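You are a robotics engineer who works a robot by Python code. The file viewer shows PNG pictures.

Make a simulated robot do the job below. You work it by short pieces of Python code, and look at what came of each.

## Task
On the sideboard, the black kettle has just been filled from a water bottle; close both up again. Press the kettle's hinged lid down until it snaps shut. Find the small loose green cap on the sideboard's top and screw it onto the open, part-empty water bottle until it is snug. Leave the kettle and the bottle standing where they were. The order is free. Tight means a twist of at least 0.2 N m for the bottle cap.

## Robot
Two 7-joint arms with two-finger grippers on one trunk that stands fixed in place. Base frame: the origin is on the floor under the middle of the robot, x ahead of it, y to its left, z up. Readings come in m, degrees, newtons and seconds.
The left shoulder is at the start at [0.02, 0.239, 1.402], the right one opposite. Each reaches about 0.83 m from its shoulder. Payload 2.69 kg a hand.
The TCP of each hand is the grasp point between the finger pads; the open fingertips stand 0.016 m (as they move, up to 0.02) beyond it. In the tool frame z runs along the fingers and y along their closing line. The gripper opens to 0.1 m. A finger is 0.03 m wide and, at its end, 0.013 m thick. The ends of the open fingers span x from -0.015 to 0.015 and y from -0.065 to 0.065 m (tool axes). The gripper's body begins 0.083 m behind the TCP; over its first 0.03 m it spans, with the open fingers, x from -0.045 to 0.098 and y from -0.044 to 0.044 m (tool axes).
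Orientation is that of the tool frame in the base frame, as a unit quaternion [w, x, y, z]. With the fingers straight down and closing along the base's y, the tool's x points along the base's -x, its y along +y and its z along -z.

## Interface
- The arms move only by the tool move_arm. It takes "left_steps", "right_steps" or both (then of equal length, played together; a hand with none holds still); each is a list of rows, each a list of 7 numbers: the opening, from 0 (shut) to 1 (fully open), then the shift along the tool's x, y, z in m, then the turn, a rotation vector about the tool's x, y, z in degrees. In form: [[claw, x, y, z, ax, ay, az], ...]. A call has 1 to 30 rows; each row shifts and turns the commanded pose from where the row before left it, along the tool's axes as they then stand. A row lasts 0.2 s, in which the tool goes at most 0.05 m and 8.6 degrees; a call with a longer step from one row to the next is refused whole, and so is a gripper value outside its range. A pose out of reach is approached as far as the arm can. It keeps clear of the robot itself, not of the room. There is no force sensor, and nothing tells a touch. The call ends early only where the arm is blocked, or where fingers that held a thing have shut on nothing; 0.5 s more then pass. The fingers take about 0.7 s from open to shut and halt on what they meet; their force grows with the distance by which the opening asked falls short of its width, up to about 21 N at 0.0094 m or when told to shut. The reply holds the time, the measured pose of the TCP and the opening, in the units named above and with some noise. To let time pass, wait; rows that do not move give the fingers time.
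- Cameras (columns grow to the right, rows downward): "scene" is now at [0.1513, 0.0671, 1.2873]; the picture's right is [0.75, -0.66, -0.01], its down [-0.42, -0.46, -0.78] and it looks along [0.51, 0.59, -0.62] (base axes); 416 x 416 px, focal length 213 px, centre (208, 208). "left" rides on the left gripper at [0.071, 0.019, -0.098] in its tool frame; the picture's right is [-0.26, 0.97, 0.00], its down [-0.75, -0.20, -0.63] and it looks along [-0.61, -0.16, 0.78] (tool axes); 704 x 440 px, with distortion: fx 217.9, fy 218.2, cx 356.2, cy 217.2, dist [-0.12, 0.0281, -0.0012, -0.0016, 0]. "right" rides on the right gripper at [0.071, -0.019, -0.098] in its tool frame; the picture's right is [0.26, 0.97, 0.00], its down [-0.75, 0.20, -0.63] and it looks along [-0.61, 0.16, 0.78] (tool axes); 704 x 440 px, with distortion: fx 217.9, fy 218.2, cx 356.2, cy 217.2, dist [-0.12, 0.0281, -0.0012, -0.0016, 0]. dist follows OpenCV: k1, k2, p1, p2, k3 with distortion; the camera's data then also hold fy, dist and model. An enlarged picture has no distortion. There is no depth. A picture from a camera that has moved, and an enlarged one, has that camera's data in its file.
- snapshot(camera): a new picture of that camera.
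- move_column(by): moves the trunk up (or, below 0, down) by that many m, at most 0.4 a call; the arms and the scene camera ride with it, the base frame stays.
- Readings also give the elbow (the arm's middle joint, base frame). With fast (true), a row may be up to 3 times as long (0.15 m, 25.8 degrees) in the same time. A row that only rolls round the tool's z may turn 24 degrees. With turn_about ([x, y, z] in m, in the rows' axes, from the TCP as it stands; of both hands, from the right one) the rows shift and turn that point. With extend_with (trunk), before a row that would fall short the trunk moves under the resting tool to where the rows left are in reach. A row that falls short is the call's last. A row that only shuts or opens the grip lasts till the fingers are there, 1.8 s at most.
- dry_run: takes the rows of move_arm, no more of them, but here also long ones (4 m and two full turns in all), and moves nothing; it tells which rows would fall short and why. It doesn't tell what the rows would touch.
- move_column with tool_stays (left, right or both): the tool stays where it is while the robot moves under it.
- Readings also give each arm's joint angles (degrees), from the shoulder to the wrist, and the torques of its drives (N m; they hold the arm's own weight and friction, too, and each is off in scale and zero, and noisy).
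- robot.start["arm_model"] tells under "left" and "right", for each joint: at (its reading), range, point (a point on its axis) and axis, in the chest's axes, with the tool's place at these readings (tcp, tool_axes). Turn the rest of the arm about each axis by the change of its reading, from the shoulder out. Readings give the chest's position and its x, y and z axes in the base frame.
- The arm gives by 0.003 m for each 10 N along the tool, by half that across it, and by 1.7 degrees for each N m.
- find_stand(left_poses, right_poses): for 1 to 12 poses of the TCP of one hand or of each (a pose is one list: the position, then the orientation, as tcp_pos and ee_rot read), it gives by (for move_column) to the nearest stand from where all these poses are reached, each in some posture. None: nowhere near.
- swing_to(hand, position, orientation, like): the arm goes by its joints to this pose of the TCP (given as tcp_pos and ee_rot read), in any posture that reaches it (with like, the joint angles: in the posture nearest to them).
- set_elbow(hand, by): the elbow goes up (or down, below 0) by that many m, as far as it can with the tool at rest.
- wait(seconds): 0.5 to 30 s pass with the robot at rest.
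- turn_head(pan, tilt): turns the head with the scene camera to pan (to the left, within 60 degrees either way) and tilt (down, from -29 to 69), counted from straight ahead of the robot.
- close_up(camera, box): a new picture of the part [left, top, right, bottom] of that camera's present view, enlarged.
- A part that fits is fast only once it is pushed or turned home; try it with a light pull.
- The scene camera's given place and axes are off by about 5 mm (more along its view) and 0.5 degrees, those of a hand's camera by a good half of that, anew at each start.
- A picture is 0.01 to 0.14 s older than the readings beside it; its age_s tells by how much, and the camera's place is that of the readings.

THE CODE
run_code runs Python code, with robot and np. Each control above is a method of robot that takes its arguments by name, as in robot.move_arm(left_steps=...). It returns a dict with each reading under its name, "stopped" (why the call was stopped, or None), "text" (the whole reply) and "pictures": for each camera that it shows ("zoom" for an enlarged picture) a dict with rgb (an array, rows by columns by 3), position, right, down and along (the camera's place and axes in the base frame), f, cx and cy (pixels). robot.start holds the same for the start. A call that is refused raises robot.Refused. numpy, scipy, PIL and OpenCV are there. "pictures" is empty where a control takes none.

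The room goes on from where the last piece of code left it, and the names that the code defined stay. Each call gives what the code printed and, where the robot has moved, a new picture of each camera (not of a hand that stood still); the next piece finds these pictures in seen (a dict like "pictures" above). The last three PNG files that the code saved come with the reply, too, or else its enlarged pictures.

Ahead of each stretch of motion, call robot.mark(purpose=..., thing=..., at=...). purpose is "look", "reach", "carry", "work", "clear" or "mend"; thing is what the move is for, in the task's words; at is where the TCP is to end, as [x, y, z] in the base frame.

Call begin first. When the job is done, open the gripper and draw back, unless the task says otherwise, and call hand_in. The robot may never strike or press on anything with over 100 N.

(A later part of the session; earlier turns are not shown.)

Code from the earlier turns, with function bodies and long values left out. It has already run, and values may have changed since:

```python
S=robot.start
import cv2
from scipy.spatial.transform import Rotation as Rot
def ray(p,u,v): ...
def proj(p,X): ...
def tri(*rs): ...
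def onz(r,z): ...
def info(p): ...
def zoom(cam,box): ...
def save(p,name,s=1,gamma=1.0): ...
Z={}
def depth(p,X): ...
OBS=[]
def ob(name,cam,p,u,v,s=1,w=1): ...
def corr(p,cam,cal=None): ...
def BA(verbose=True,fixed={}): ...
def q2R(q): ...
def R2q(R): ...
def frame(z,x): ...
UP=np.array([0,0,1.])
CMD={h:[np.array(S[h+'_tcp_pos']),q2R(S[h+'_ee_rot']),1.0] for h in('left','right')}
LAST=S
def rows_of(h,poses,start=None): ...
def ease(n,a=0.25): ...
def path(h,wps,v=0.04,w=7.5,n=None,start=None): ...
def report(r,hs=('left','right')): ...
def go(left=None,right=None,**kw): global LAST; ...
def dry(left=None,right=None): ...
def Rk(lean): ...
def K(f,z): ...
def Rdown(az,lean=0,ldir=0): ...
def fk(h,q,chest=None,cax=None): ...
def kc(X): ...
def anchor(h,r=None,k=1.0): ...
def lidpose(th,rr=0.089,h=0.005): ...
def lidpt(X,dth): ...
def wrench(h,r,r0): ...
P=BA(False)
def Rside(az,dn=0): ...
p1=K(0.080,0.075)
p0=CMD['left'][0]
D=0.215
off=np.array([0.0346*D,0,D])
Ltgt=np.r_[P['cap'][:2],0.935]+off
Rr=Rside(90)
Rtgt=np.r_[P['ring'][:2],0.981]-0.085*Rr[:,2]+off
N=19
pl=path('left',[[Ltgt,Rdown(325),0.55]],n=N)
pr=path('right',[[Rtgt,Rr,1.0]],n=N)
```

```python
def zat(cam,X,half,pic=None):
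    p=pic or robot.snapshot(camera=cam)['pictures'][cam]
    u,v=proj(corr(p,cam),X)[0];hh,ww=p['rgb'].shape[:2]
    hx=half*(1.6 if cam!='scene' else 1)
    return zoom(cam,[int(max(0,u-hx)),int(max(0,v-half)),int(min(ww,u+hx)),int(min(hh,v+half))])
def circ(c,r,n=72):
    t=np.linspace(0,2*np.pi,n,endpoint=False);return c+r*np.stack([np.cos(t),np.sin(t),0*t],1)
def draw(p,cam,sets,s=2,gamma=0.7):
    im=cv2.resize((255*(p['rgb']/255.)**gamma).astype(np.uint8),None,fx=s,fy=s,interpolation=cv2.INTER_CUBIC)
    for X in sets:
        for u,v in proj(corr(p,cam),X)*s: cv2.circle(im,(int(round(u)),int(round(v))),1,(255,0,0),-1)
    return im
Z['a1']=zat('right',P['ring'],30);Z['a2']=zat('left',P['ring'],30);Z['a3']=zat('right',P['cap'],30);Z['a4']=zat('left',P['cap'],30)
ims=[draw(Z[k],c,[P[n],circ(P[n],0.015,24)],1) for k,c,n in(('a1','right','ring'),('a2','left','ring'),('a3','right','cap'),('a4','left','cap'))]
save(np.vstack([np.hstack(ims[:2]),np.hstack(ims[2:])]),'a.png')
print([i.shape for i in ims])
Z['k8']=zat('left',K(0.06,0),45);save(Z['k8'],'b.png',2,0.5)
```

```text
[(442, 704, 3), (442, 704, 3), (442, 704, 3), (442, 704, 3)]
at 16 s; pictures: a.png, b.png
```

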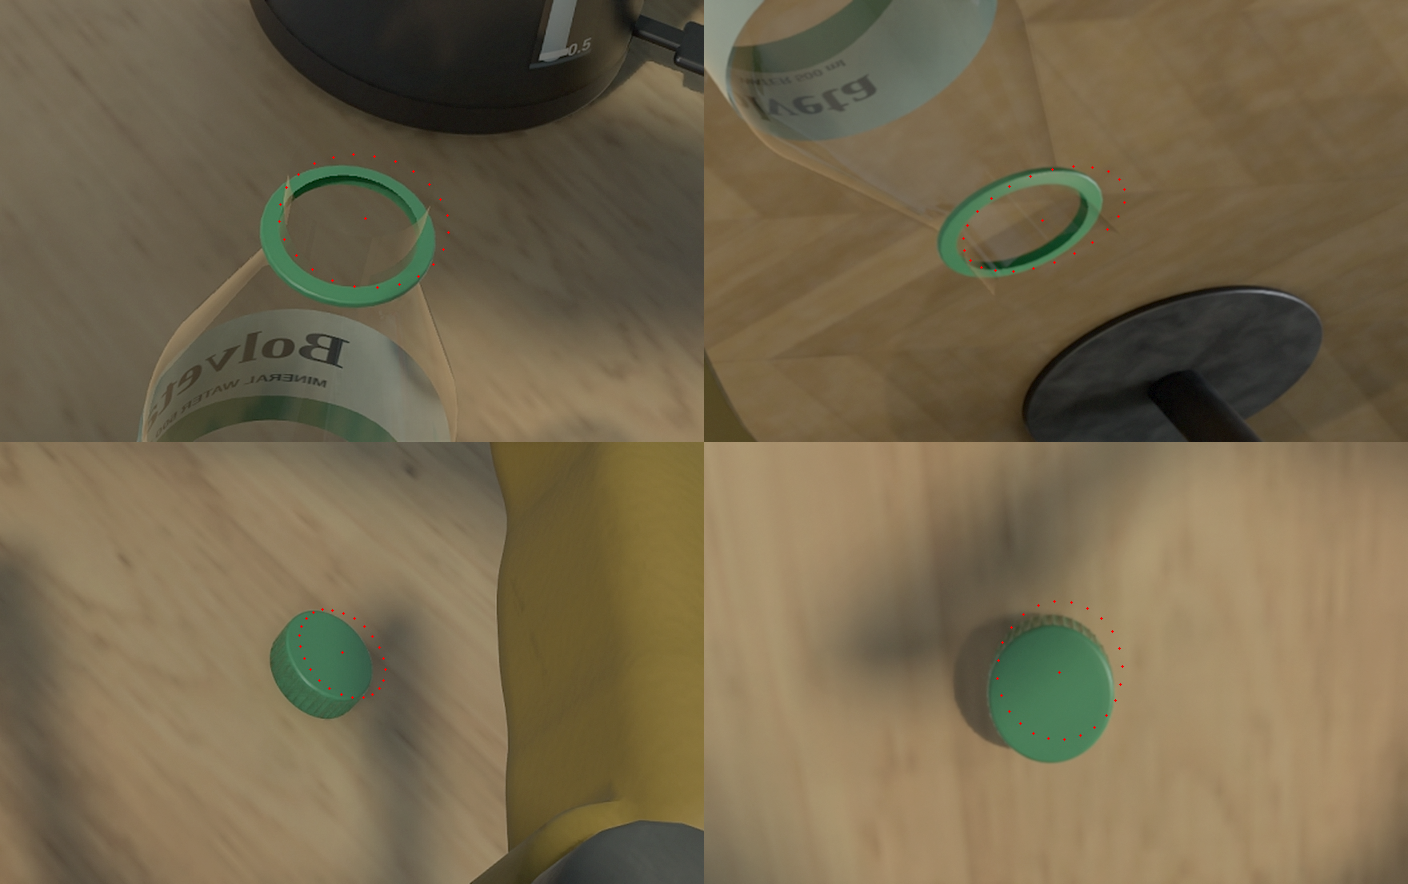

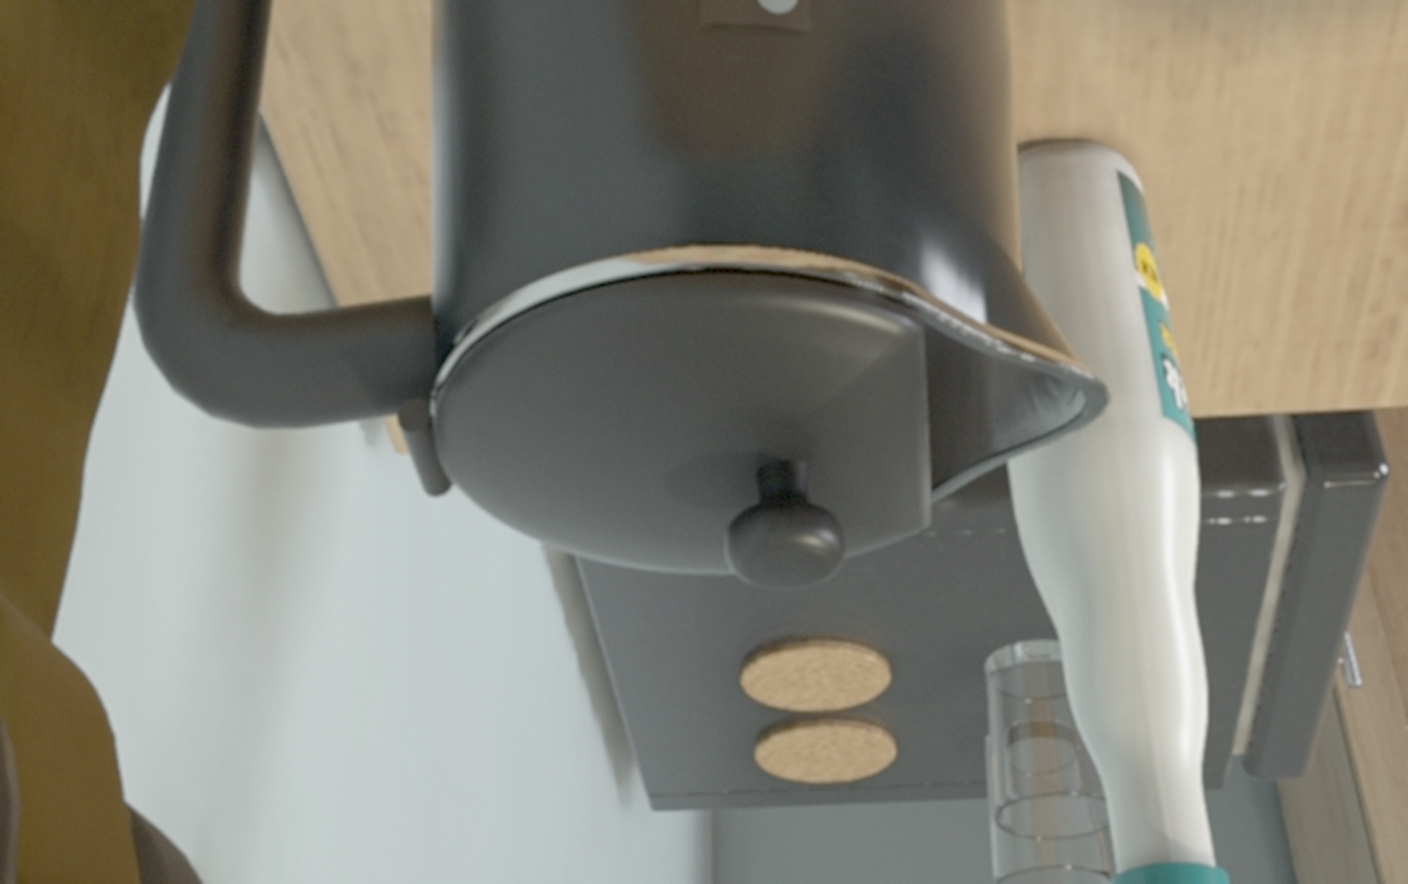

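```python
ob('ring','right',Z['a1'],348,233,1,.5);ob('ring','left',Z['a2'],1021-704,224,1,.5)
ob('cap','right',Z['a3'],329,654-442,1,.5);ob('cap','left',Z['a4'],1051-704,694-442,1,.5)
OBS[:]=[o[:5]+(min(o[5],0.5),) if o[1]!='scene' else o for o in OBS]
P=BA()
def column(by):
    global LAST
    r0=LAST;r=robot.move_column(by=by);LAST=r
    for h in('left','right'):
        print(h,np.array(r[h+'_tcp_pos'])-r0[h+'_tcp_pos'])
        anchor(h,r)
    report(r);return r
r=column(-D)
```

```text
scene [ 0.0008  0.0033 -0.005 ] [-0.3827 -0.2459 -0.1321]
left [ 0.001  -0.0015 -0.0003] [ 0.3536  0.115  -0.1088]
right [ 0.0005 -0.001   0.0053] [0.0249 0.0208 0.1497]
cap [0.601  0.374  0.8636] sd [0.0006 0.0006 0.0013]
hL [0.4383 0.6711 1.0468] sd [0.0014 0.0038 0.0021]
hR [0.4586 0.6507 1.0465] sd [0.0015 0.0037 0.0021]
knob [0.4583 0.6708 1.1205] sd [0.0014 0.0013 0.003 ]
lcL [0.4093 0.6779 1.1504] sd [0.0007 0.0009 0.0014]
lcR [0.4665 0.6215 1.1504] sd [0.0007 0.0007 0.0012]
ring [0.372  0.321  1.0478] sd [0.0006 0.0006 0.001 ]
spout [0.3477 0.5595 1.0454] sd [0.0009 0.0015 0.0019]
sw [0.5114 0.5846 0.8738] sd [0.0012 0.0016 0.0023]
[]
left [ 0.0007 -0.0015 -0.2153]
right [ 0.0002 -0.0004 -0.2129]
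t 19.4 stopped None chest [0.0211, -0.0001, 1.1881]
left [0.6102 0.3708 0.9351] err mm [0. 0. 0.] rot err(base) [ 0.  0. -0.] gap 0.0542
   q [99.5, -6.9, -56.5, 49.6, 61.0, -72.2, 109.6] tau [20.1, -0.5, -4.73, -2.29, 0.0, -0.01, 0.13] elbow [0.3422, 0.225, 1.2258]
right [0.3776 0.2334 0.9826] err mm [0. 0. 0.] rot err(base) [ 0. -0. -0.] gap 0.1001
   q [53.4, 8.8, 97.5, 90.8, 137.9, 11.0, -84.9] tau [13.7, -4.87, 6.04, 4.83, 0.21, -0.05, 0.19] elbow [0.2825, -0.2592, 0.9972]
at 19 s; pictures: scene, right, left
```

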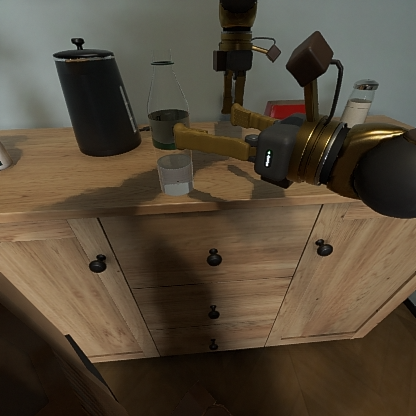

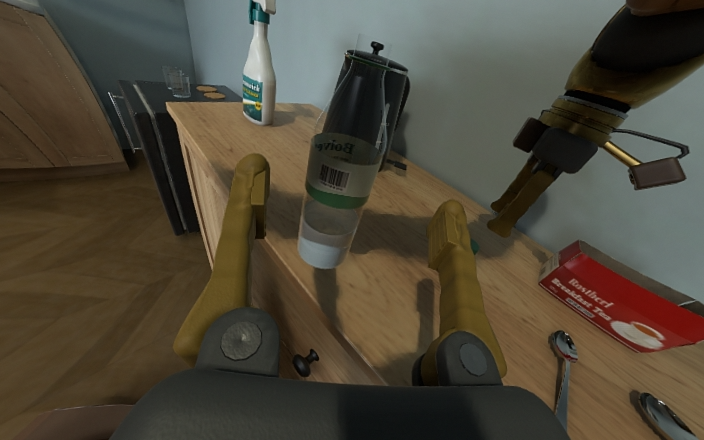

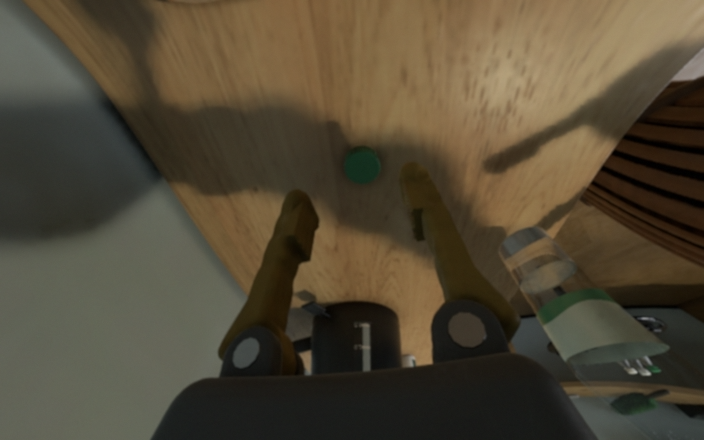

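```python
Z['b1']=zat('right',P['ring']+UP*0.005,35);Z['b2']=zat('scene',P['ring']+UP*0.005,30);Z['b3']=zat('right',P['cap'],30);Z['b4']=zat('left',P['cap'],32)
mouth=P['ring']+UP*0.014
save(draw(Z['b2'],'scene',[circ(P['ring'],0.015,24),circ(mouth,0.0122,24)],2,1.0),'a.png')
ims=[draw(Z['b1'],'right',[circ(P['ring'],0.015,24),circ(mouth,0.0122,24)],1),draw(Z['b4'],'left',[P['cap'],circ(P['cap'],0.015,24)],1),draw(Z['b3'],'right',[P['cap'],circ(P['cap'],0.015,24)],1)]
Z['b5']=zoom('scene',[45,25,125,105])
save(np.vstack([np.hstack(ims[:2]),np.hstack([ims[2],ims[2]*0])]),'b.png')
save(Z['b5'],'c.png',2,0.5)
```

```text
at 19 s; pictures: a.png, b.png, c.png
```

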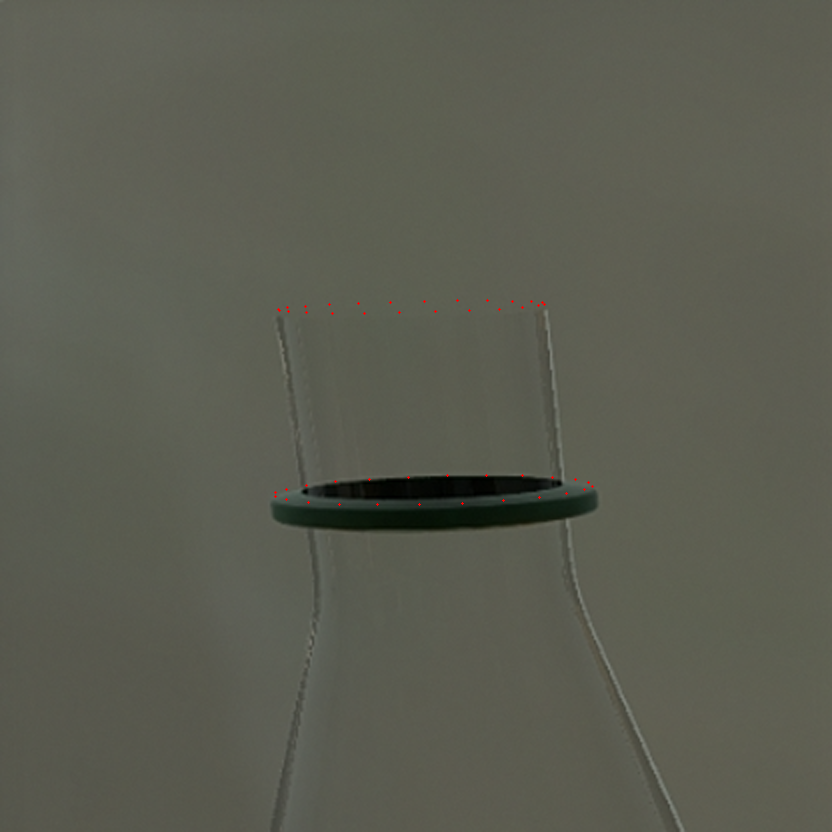

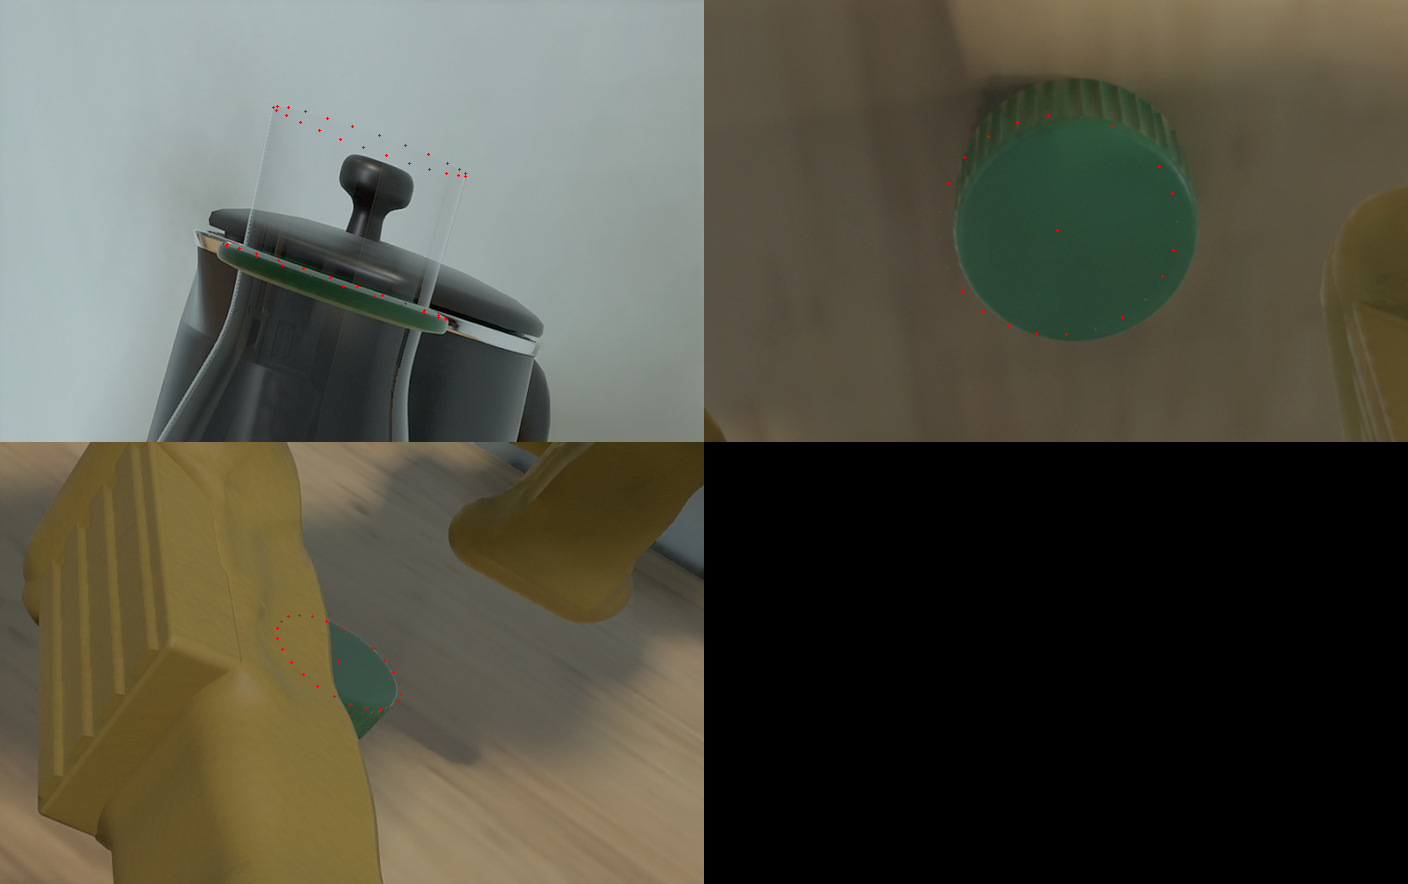

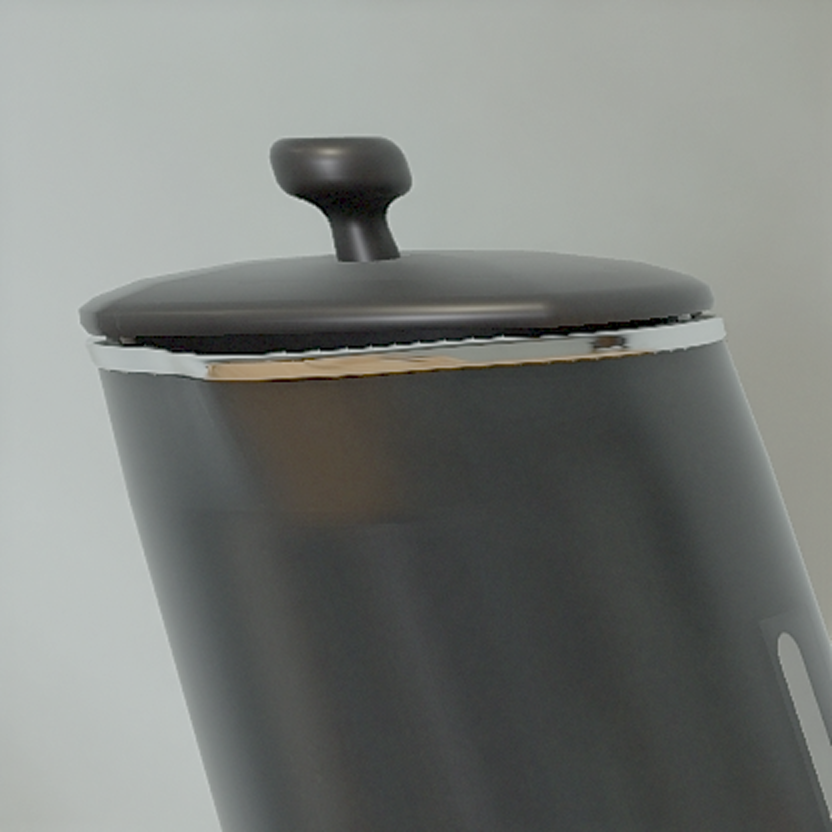

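```python
ob('ring','scene',Z['b2'],433,490,2,.7);ob('ring','right',Z['b1'],335,281,1,.3);ob('cap','left',Z['b4'],372,229,1,.3)
P=BA()
c=corr(Z['sc'],'scene')
for hh in (0,0.001,0.012,0.013,0.014,0.015):
    uv=proj(c,circ(P['cap']-UP*hh,0.0154))*2;print(hh,uv.min(0),uv.max(0))
c=corr(Z['sb'],'scene')
for z in (0.846,0.85,0.854):
    uv=proj(c,circ(np.r_[P['ring'][:2],z],0.030));print(z,uv.min(0),uv.max(0))
Z['b6']=zoom('scene',[125,40,225,205])
save(draw(Z['b6'],'scene',[circ(np.r_[P['ring'][:2],z],0.031,36) for z in(0.85,0.9,0.98,0.995)],2,0.7),'a.png')
Z['b7']=zoom('right',[250,30,450,280])
save(draw(Z['b7'],'right',[circ(np.r_[P['ring'][:2],z],0.031,36) for z in(0.85,0.9,0.98,0.995)],2,0.7),'b.png')
Z['b8']=zoom('right',[460,160,560,260])
p=np.array(LAST['left_tcp_pos']);R=q2R(LAST['left_ee_rot'])
save(draw(Z['b8'],'right',[[p+R@[x,y,z] for x in(-.015,0,.015) for y in(-.0335,.0335) for z in(0,0.02)]],2,0.7),'c.png')
```

```text
scene [ 0.0003  0.0034 -0.0053] [-0.3628 -0.2175 -0.0682]
left [ 0.0004 -0.0013 -0.0007] [ 0.3672  0.1182 -0.0375]
right [ 0.0004 -0.0011  0.0051] [0.0361 0.0293 0.1888]
cap [0.6006 0.3735 0.864 ] sd [0.0005 0.0005 0.001 ]
hL [0.4382 0.6707 1.0474] sd [0.0014 0.0038 0.0021]
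hR [0.4585 0.6503 1.0471] sd [0.0015 0.0037 0.0021]
knob [0.4581 0.6701 1.1218] sd [0.0013 0.0012 0.003 ]
lcL [0.4093 0.6775 1.1509] sd [0.0006 0.0008 0.0012]
lcR [0.4665 0.621  1.1509] sd [0.0006 0.0006 0.0011]
ring [0.3718 0.3211 1.0479] sd [0.0005 0.0005 0.0008]
spout [0.3476 0.5594 1.0458] sd [0.0008 0.0015 0.0018]
sw [0.5113 0.5845 0.8743] sd [0.0011 0.0016 0.0021]
[('cap', 'left', [1.5, -0.7]), ('cap', 'left', [-1.7, 0.3])]
0 [346.2639 346.5728] [516.0063 450.3969]
0.001 [345.707  350.7954] [515.2896 454.6743]
0.012 [339.647 396.745] [507.492 501.203]
0.013 [339.1021 400.8775] [506.7909 505.386 ]
0.014 [338.5582 405.0026] [506.091  509.5612]
0.015 [338.0153 409.1203] [505.3925 513.7286]
0.846 [ 97.3087 312.206 ] [195.0723 391.7227]
0.85 [ 97.0296 308.0855] [195.2454 387.6133]
0.854 [ 96.7479 303.9284] [195.4202 383.464 ]
at 19 s; pictures: a.png, b.png, c.png
```

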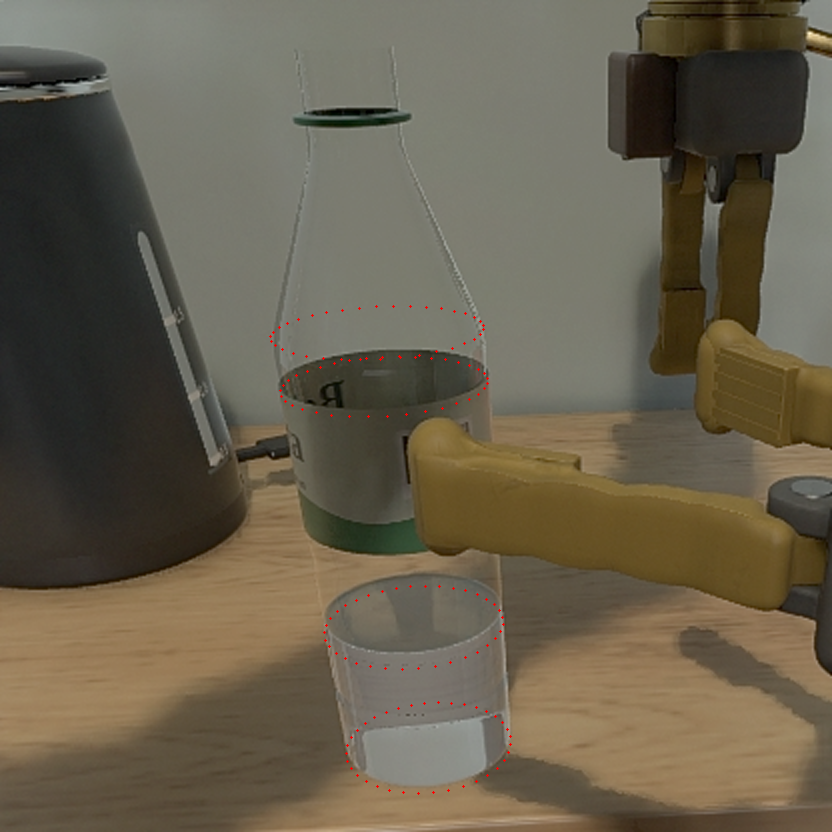

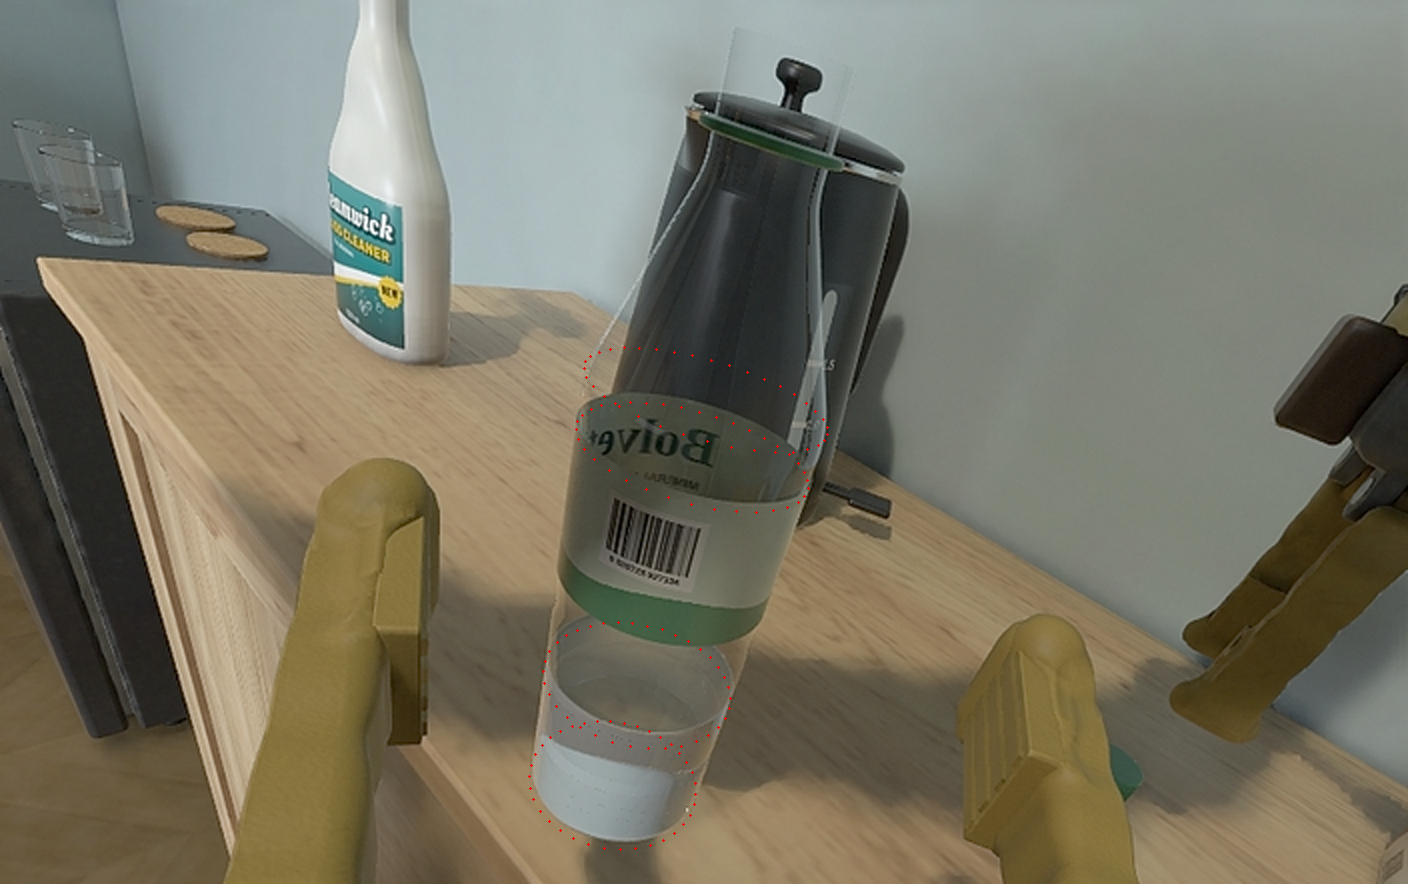

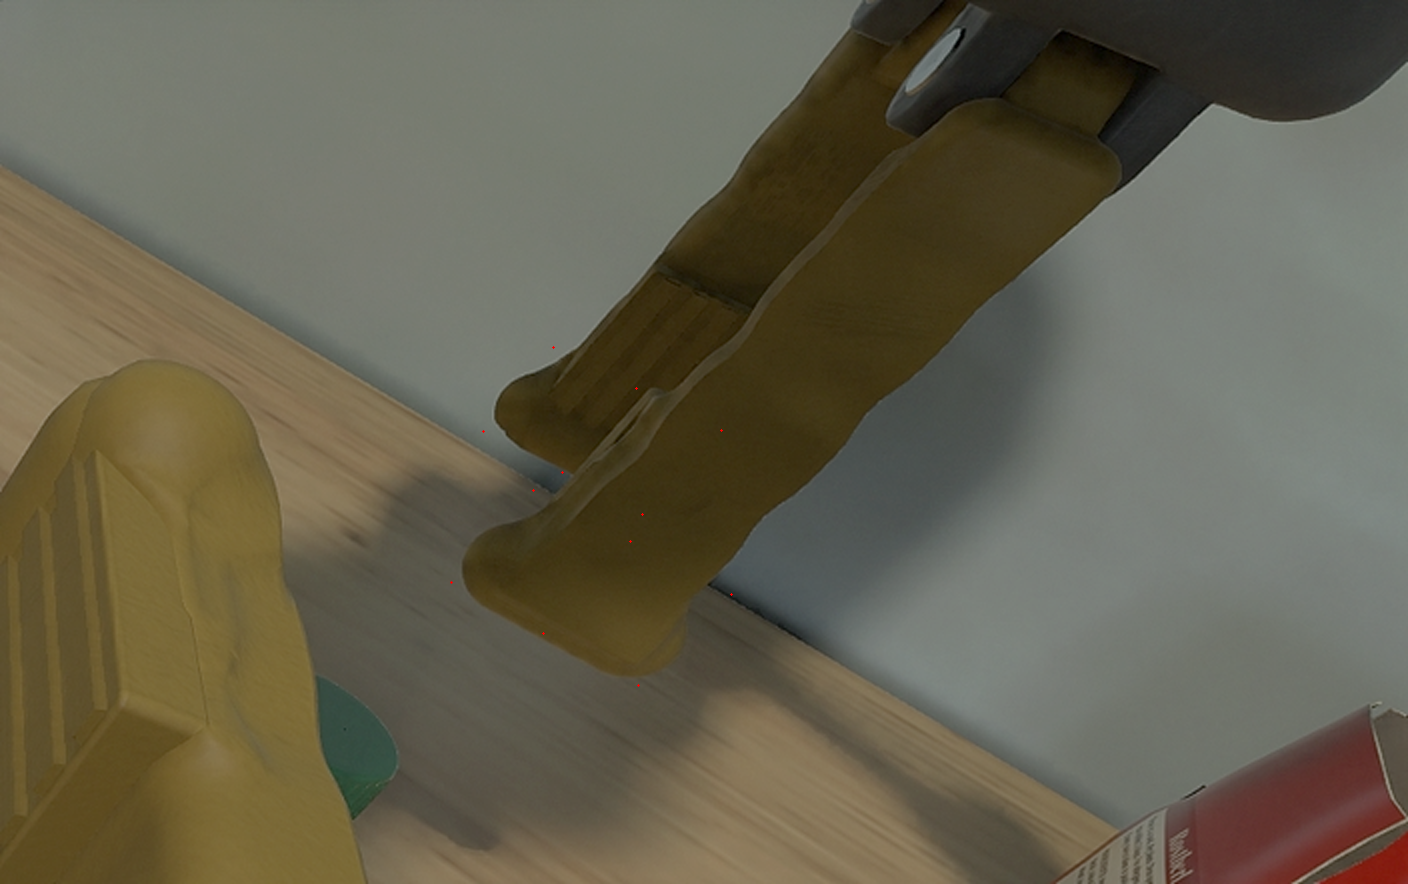

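```python
Lg=np.r_[P['cap'][:2],0.8720];Rg=np.r_[P['ring'][:2],0.979]+np.array([0,0.001,0])
N=6
pl=path('left',[[np.r_[P['cap'][:2]+[0.002,-0.0005],0.90],Rdown(325),0.5],[Lg,Rdown(325),0.44]],n=N)
pr=path('right',[[Rg+[0.001,-0.04,0.0005],Rr,0.95],[Rg,Rr,0.78]],n=N)
d=dry(left=pl,right=pr)
if 'every row' in d['text']:
    r=go(left=pl,right=pr)
    Z['c1']=zat('left',P['cap'],55);Z['c2']=zat('right',P['cap'],35)
    p=np.array(r['left_tcp_pos']);R=q2R(r['left_ee_rot'])
    save(draw(Z['c1'],'left',[P['cap'],circ(P['cap'],0.0153,24),[p+R@[x,y,z] for x in(-.0085,.0085) for y in(-.0285,.0285) for z in(0.0135,)]],2),'a.png')
    save(draw(Z['c2'],'right',[P['cap'],circ(P['cap'],0.0153,24)],2),'b.png')
```

```text
every row is in reach
t 21.3 stopped None chest [0.0211, -0.0001, 1.1881]
left [0.6    0.3724 0.8696] err mm [-0.6 -1.1 -2.4] rot err(base) [ 0.07 -0.14 -0.28] gap 0.0436
   q [94.4, -6.2, -53.1, 50.7, 62.3, -64.9, 107.6] tau [19.43, 0.36, -4.61, -2.13, 0.0, -0.04, 0.12] elbow [0.341, 0.2294, 1.1948]
right [0.3727 0.3237 0.9769] err mm [ 0.9  1.6 -2.1] rot err(base) [ 0.23 -0.11  0.34] gap 0.078
   q [51.7, -7.3, 99.0, 74.0, 134.6, 12.7, -85.8] tau [13.19, -7.52, 5.89, 5.43, 0.22, -0.04, 0.26] elbow [0.2695, -0.1705, 0.9975]
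at 21 s; pictures: scene, right, left, a.png, b.png
```

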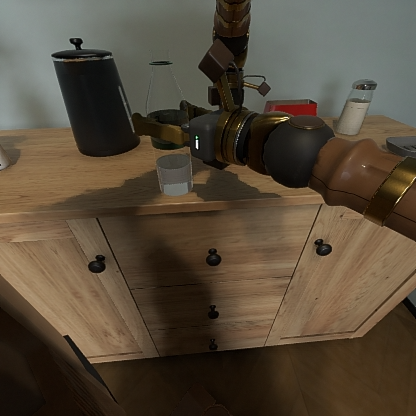

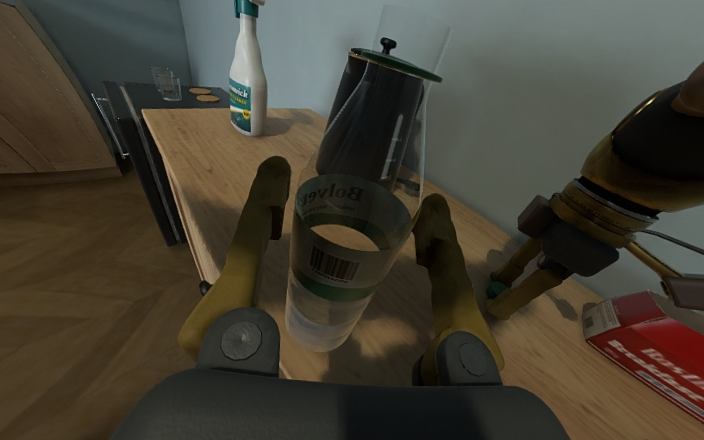

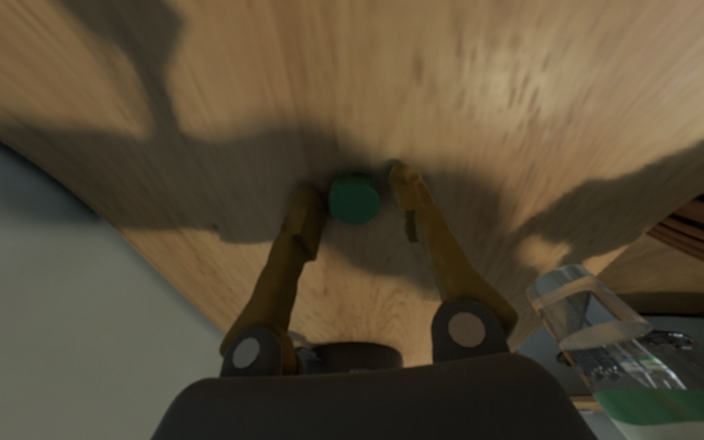

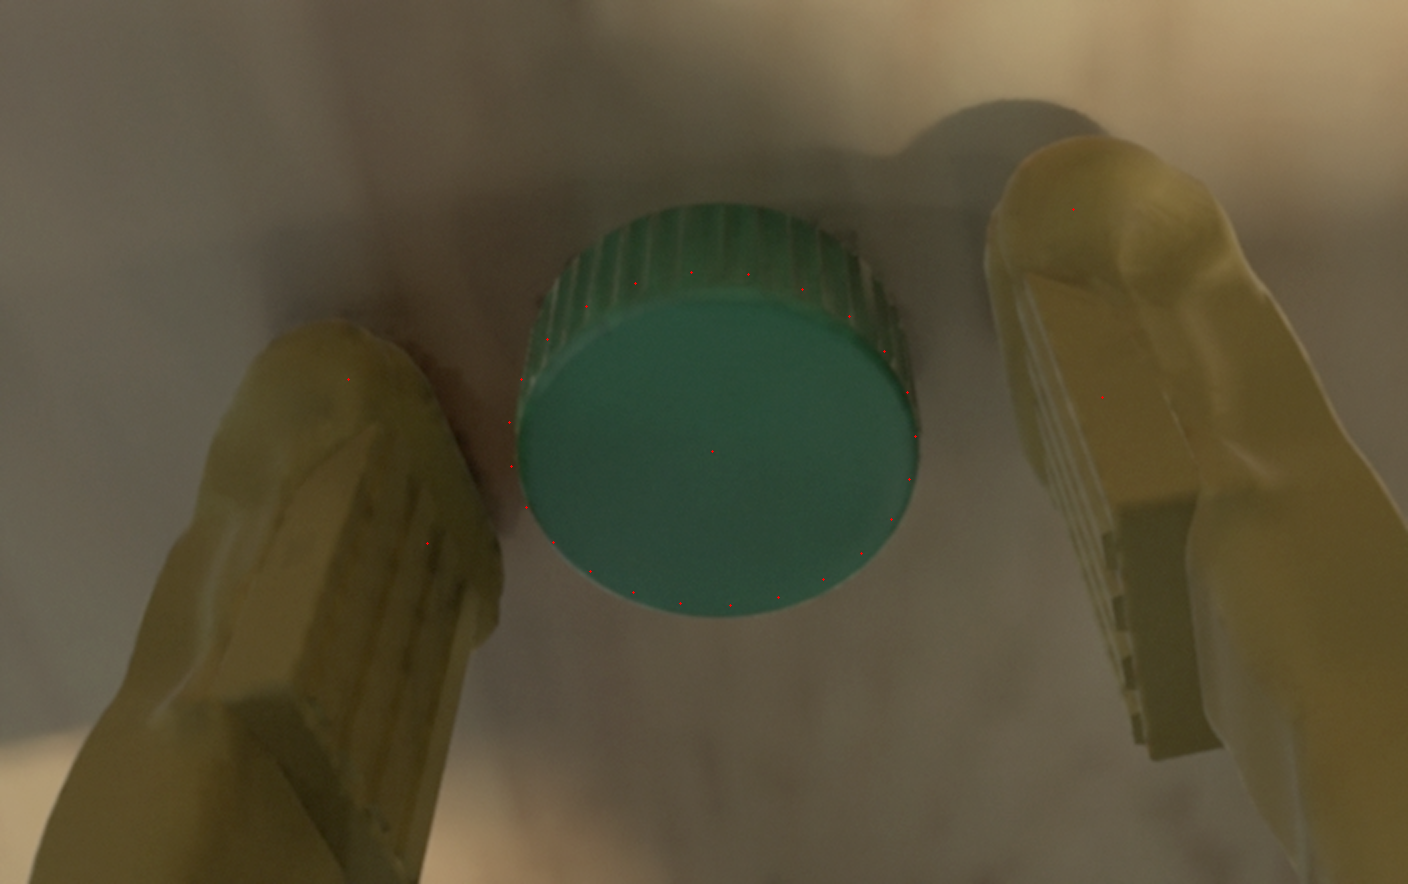

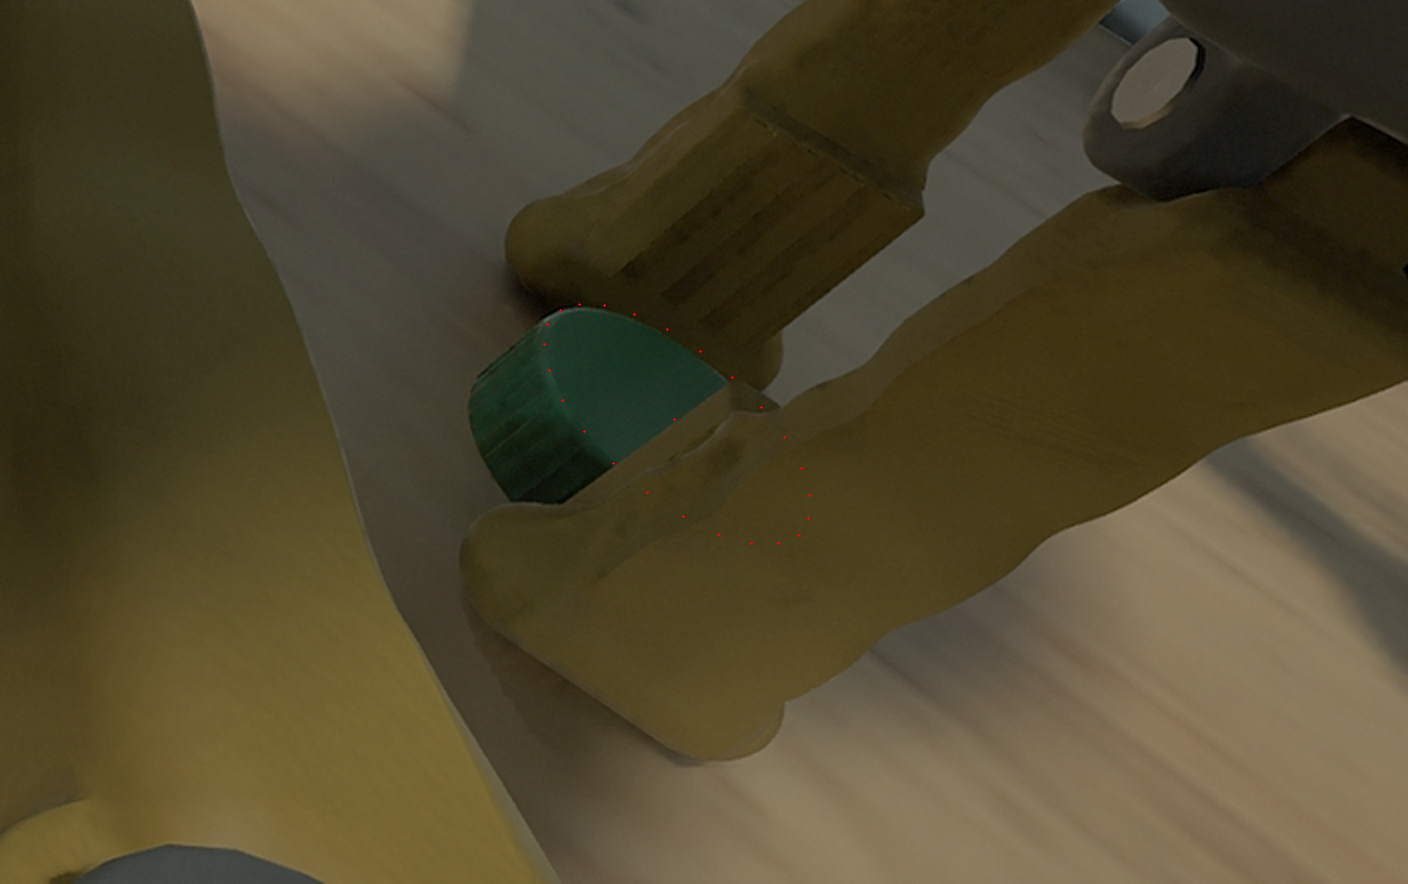

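```python
def camR(p):
    U,_,Vt=np.linalg.svd(np.stack([p['right'],p['down'],p['along']],1));return U@Vt
MOUNT={}
for h in('left','right'):
    Rs=[];ts=[]
    for rr in (S,LAST):
        if h not in rr['pictures']: continue
        p=rr['pictures'][h];R=q2R(rr[h+'_ee_rot']);Rs.append(R.T@camR(p));ts.append(R.T@(p['position']-np.array(rr[h+'_tcp_pos'])))
    print(h,ts)
    MOUNT[h]=(Rot.from_matrix(np.array(Rs)).mean().as_matrix(),np.mean(ts,0))
def intool(p,h):
    q=dict(p);q['position']=MOUNT[h][1];q['right'],q['down'],q['along']=MOUNT[h][0].T;return q
def toolof(p,h):
    R=camR(p)@MOUNT[h][0].T;return p['position']-R@MOUNT[h][1],R
ct=corr(intool(Z['c1'],'left'),'left')
for z in (0.005,0.006,0.007): print(onz(ray(ct,717/2,465/2),z))
s=robot.snapshot(camera='right');print(s['text']);
Z['c3']=zoom('right',[335,0,470,95]);
save(draw(Z['c3'],'right',[P['ring'],circ(P['ring'],0.0153,24),circ(P['ring']+UP*0.0136,0.0123,24)],2),'a.png')
p,R=toolof(Z['c3'],'right');print(p,R.T@(P['ring']-p))
```

```text
left [array([ 0.07  ,  0.019 , -0.0984])]
right [array([ 0.0706, -0.0197, -0.098 ])]
[0.0001 0.0006 0.005 ]
[-0.0006  0.0004  0.006 ]
[-0.0013  0.0002  0.007 ]
taken
[0.3736 0.3218 0.9783] [ 0.0696 -0.0018 -0.0004]
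at 21 s; pictures: a.png
```

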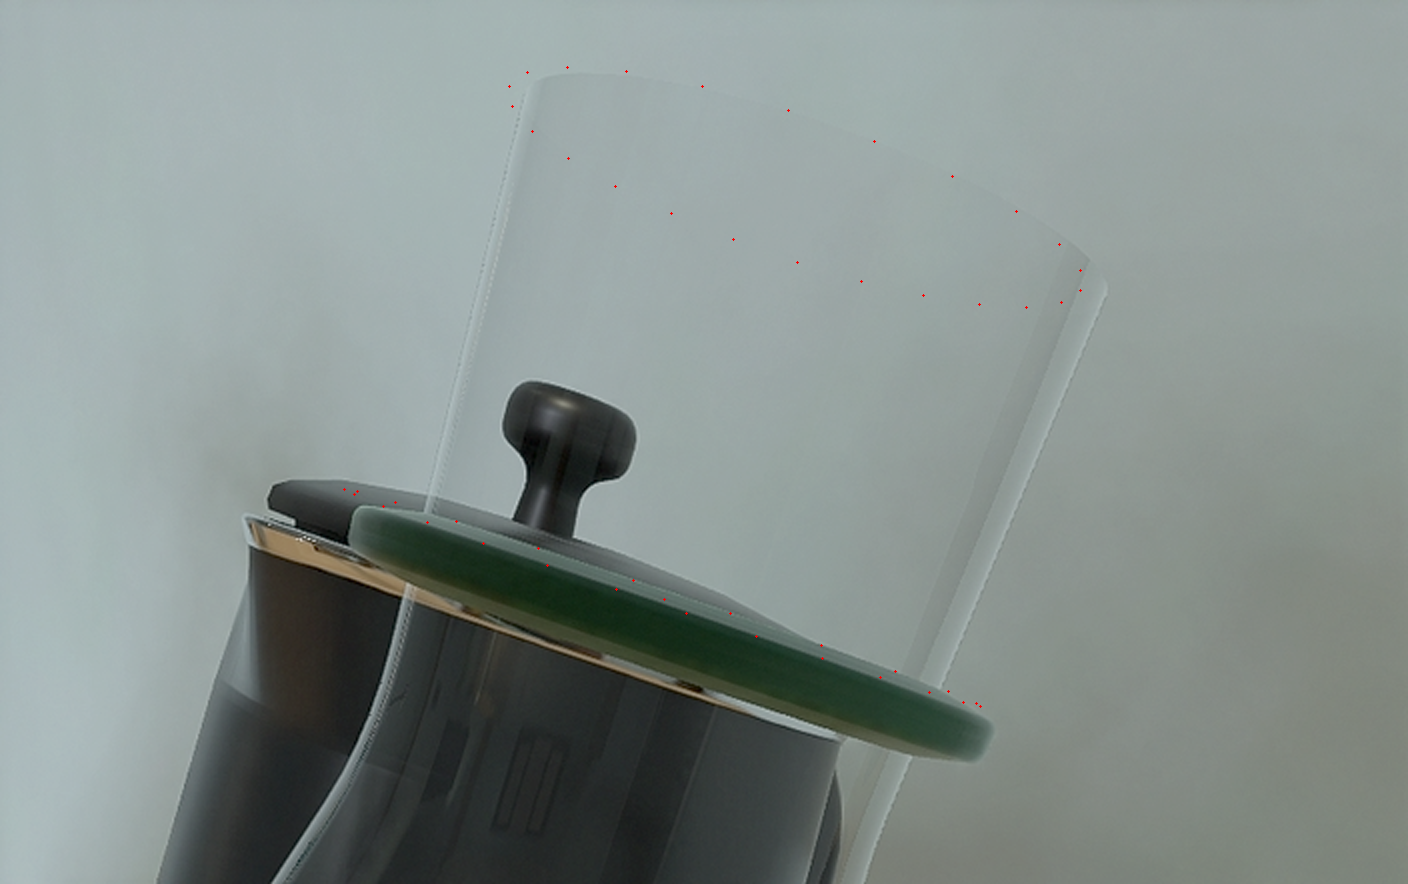

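```python
for h,sg in(('left',1),('right',-1)): MOUNT[h]=(MOUNT[h][0],np.array([0.0706,sg*0.0191,-0.0982]))
pL,RL,_=CMD['left'];pR,RR,_=CMD['right']
pR2=pR+np.array([-0.001,0,0.001])
r=go(left=[[pL,RL,0.34],[pL,RL,0.26],[pL,RL,0.0]],right=[[pR2,RR,0.69],[pR2,RR,0.61],[pR2,RR,0.53]])
Z['d1']=zat('left',P['cap'],55);Z['d2']=zat('right',P['cap'],35);Z['d3']=zat('scene',P['ring']+UP*0.005,30)
save(draw(intool(Z['d1'],'left'),'left',[circ(np.array([0,0,0.006]),0.0153,24)],2),'a.png')
save(draw(Z['d2'],'right',[P['cap'],circ(P['cap'],0.0153,24)],2),'b.png')
save(draw(Z['d3'],'scene',[circ(P['ring'],0.0153,24),circ(P['ring']+UP*0.0136,0.0123,24)],2,1.0),'c.png')
```

```text
t 22.7 stopped None chest [0.0211, -0.0002, 1.1881]
left [0.6002 0.3721 0.8699] err mm [-0.4 -1.4 -2.1] rot err(base) [ 0.11 -0.03 -0.53] gap 0.0302
   q [94.4, -6.1, -53.1, 50.6, 62.2, -65.0, 107.4] tau [19.06, 0.27, -4.8, -2.43, -0.12, -0.17, 0.19] elbow [0.341, 0.2294, 1.1948]
right [0.3714 0.3234 0.9778] err mm [ 0.6  1.3 -2.2] rot err(base) [ 0.06 -0.06  0.06] gap 0.0584
   q [52.1, -7.1, 98.4, 74.6, 134.6, 11.8, -85.1] tau [13.12, -6.71, 5.84, 5.96, 0.28, -0.01, 0.29] elbow [0.2737, -0.1675, 0.9959]
at 23 s; pictures: scene, right, left, a.png, b.png, c.png
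```

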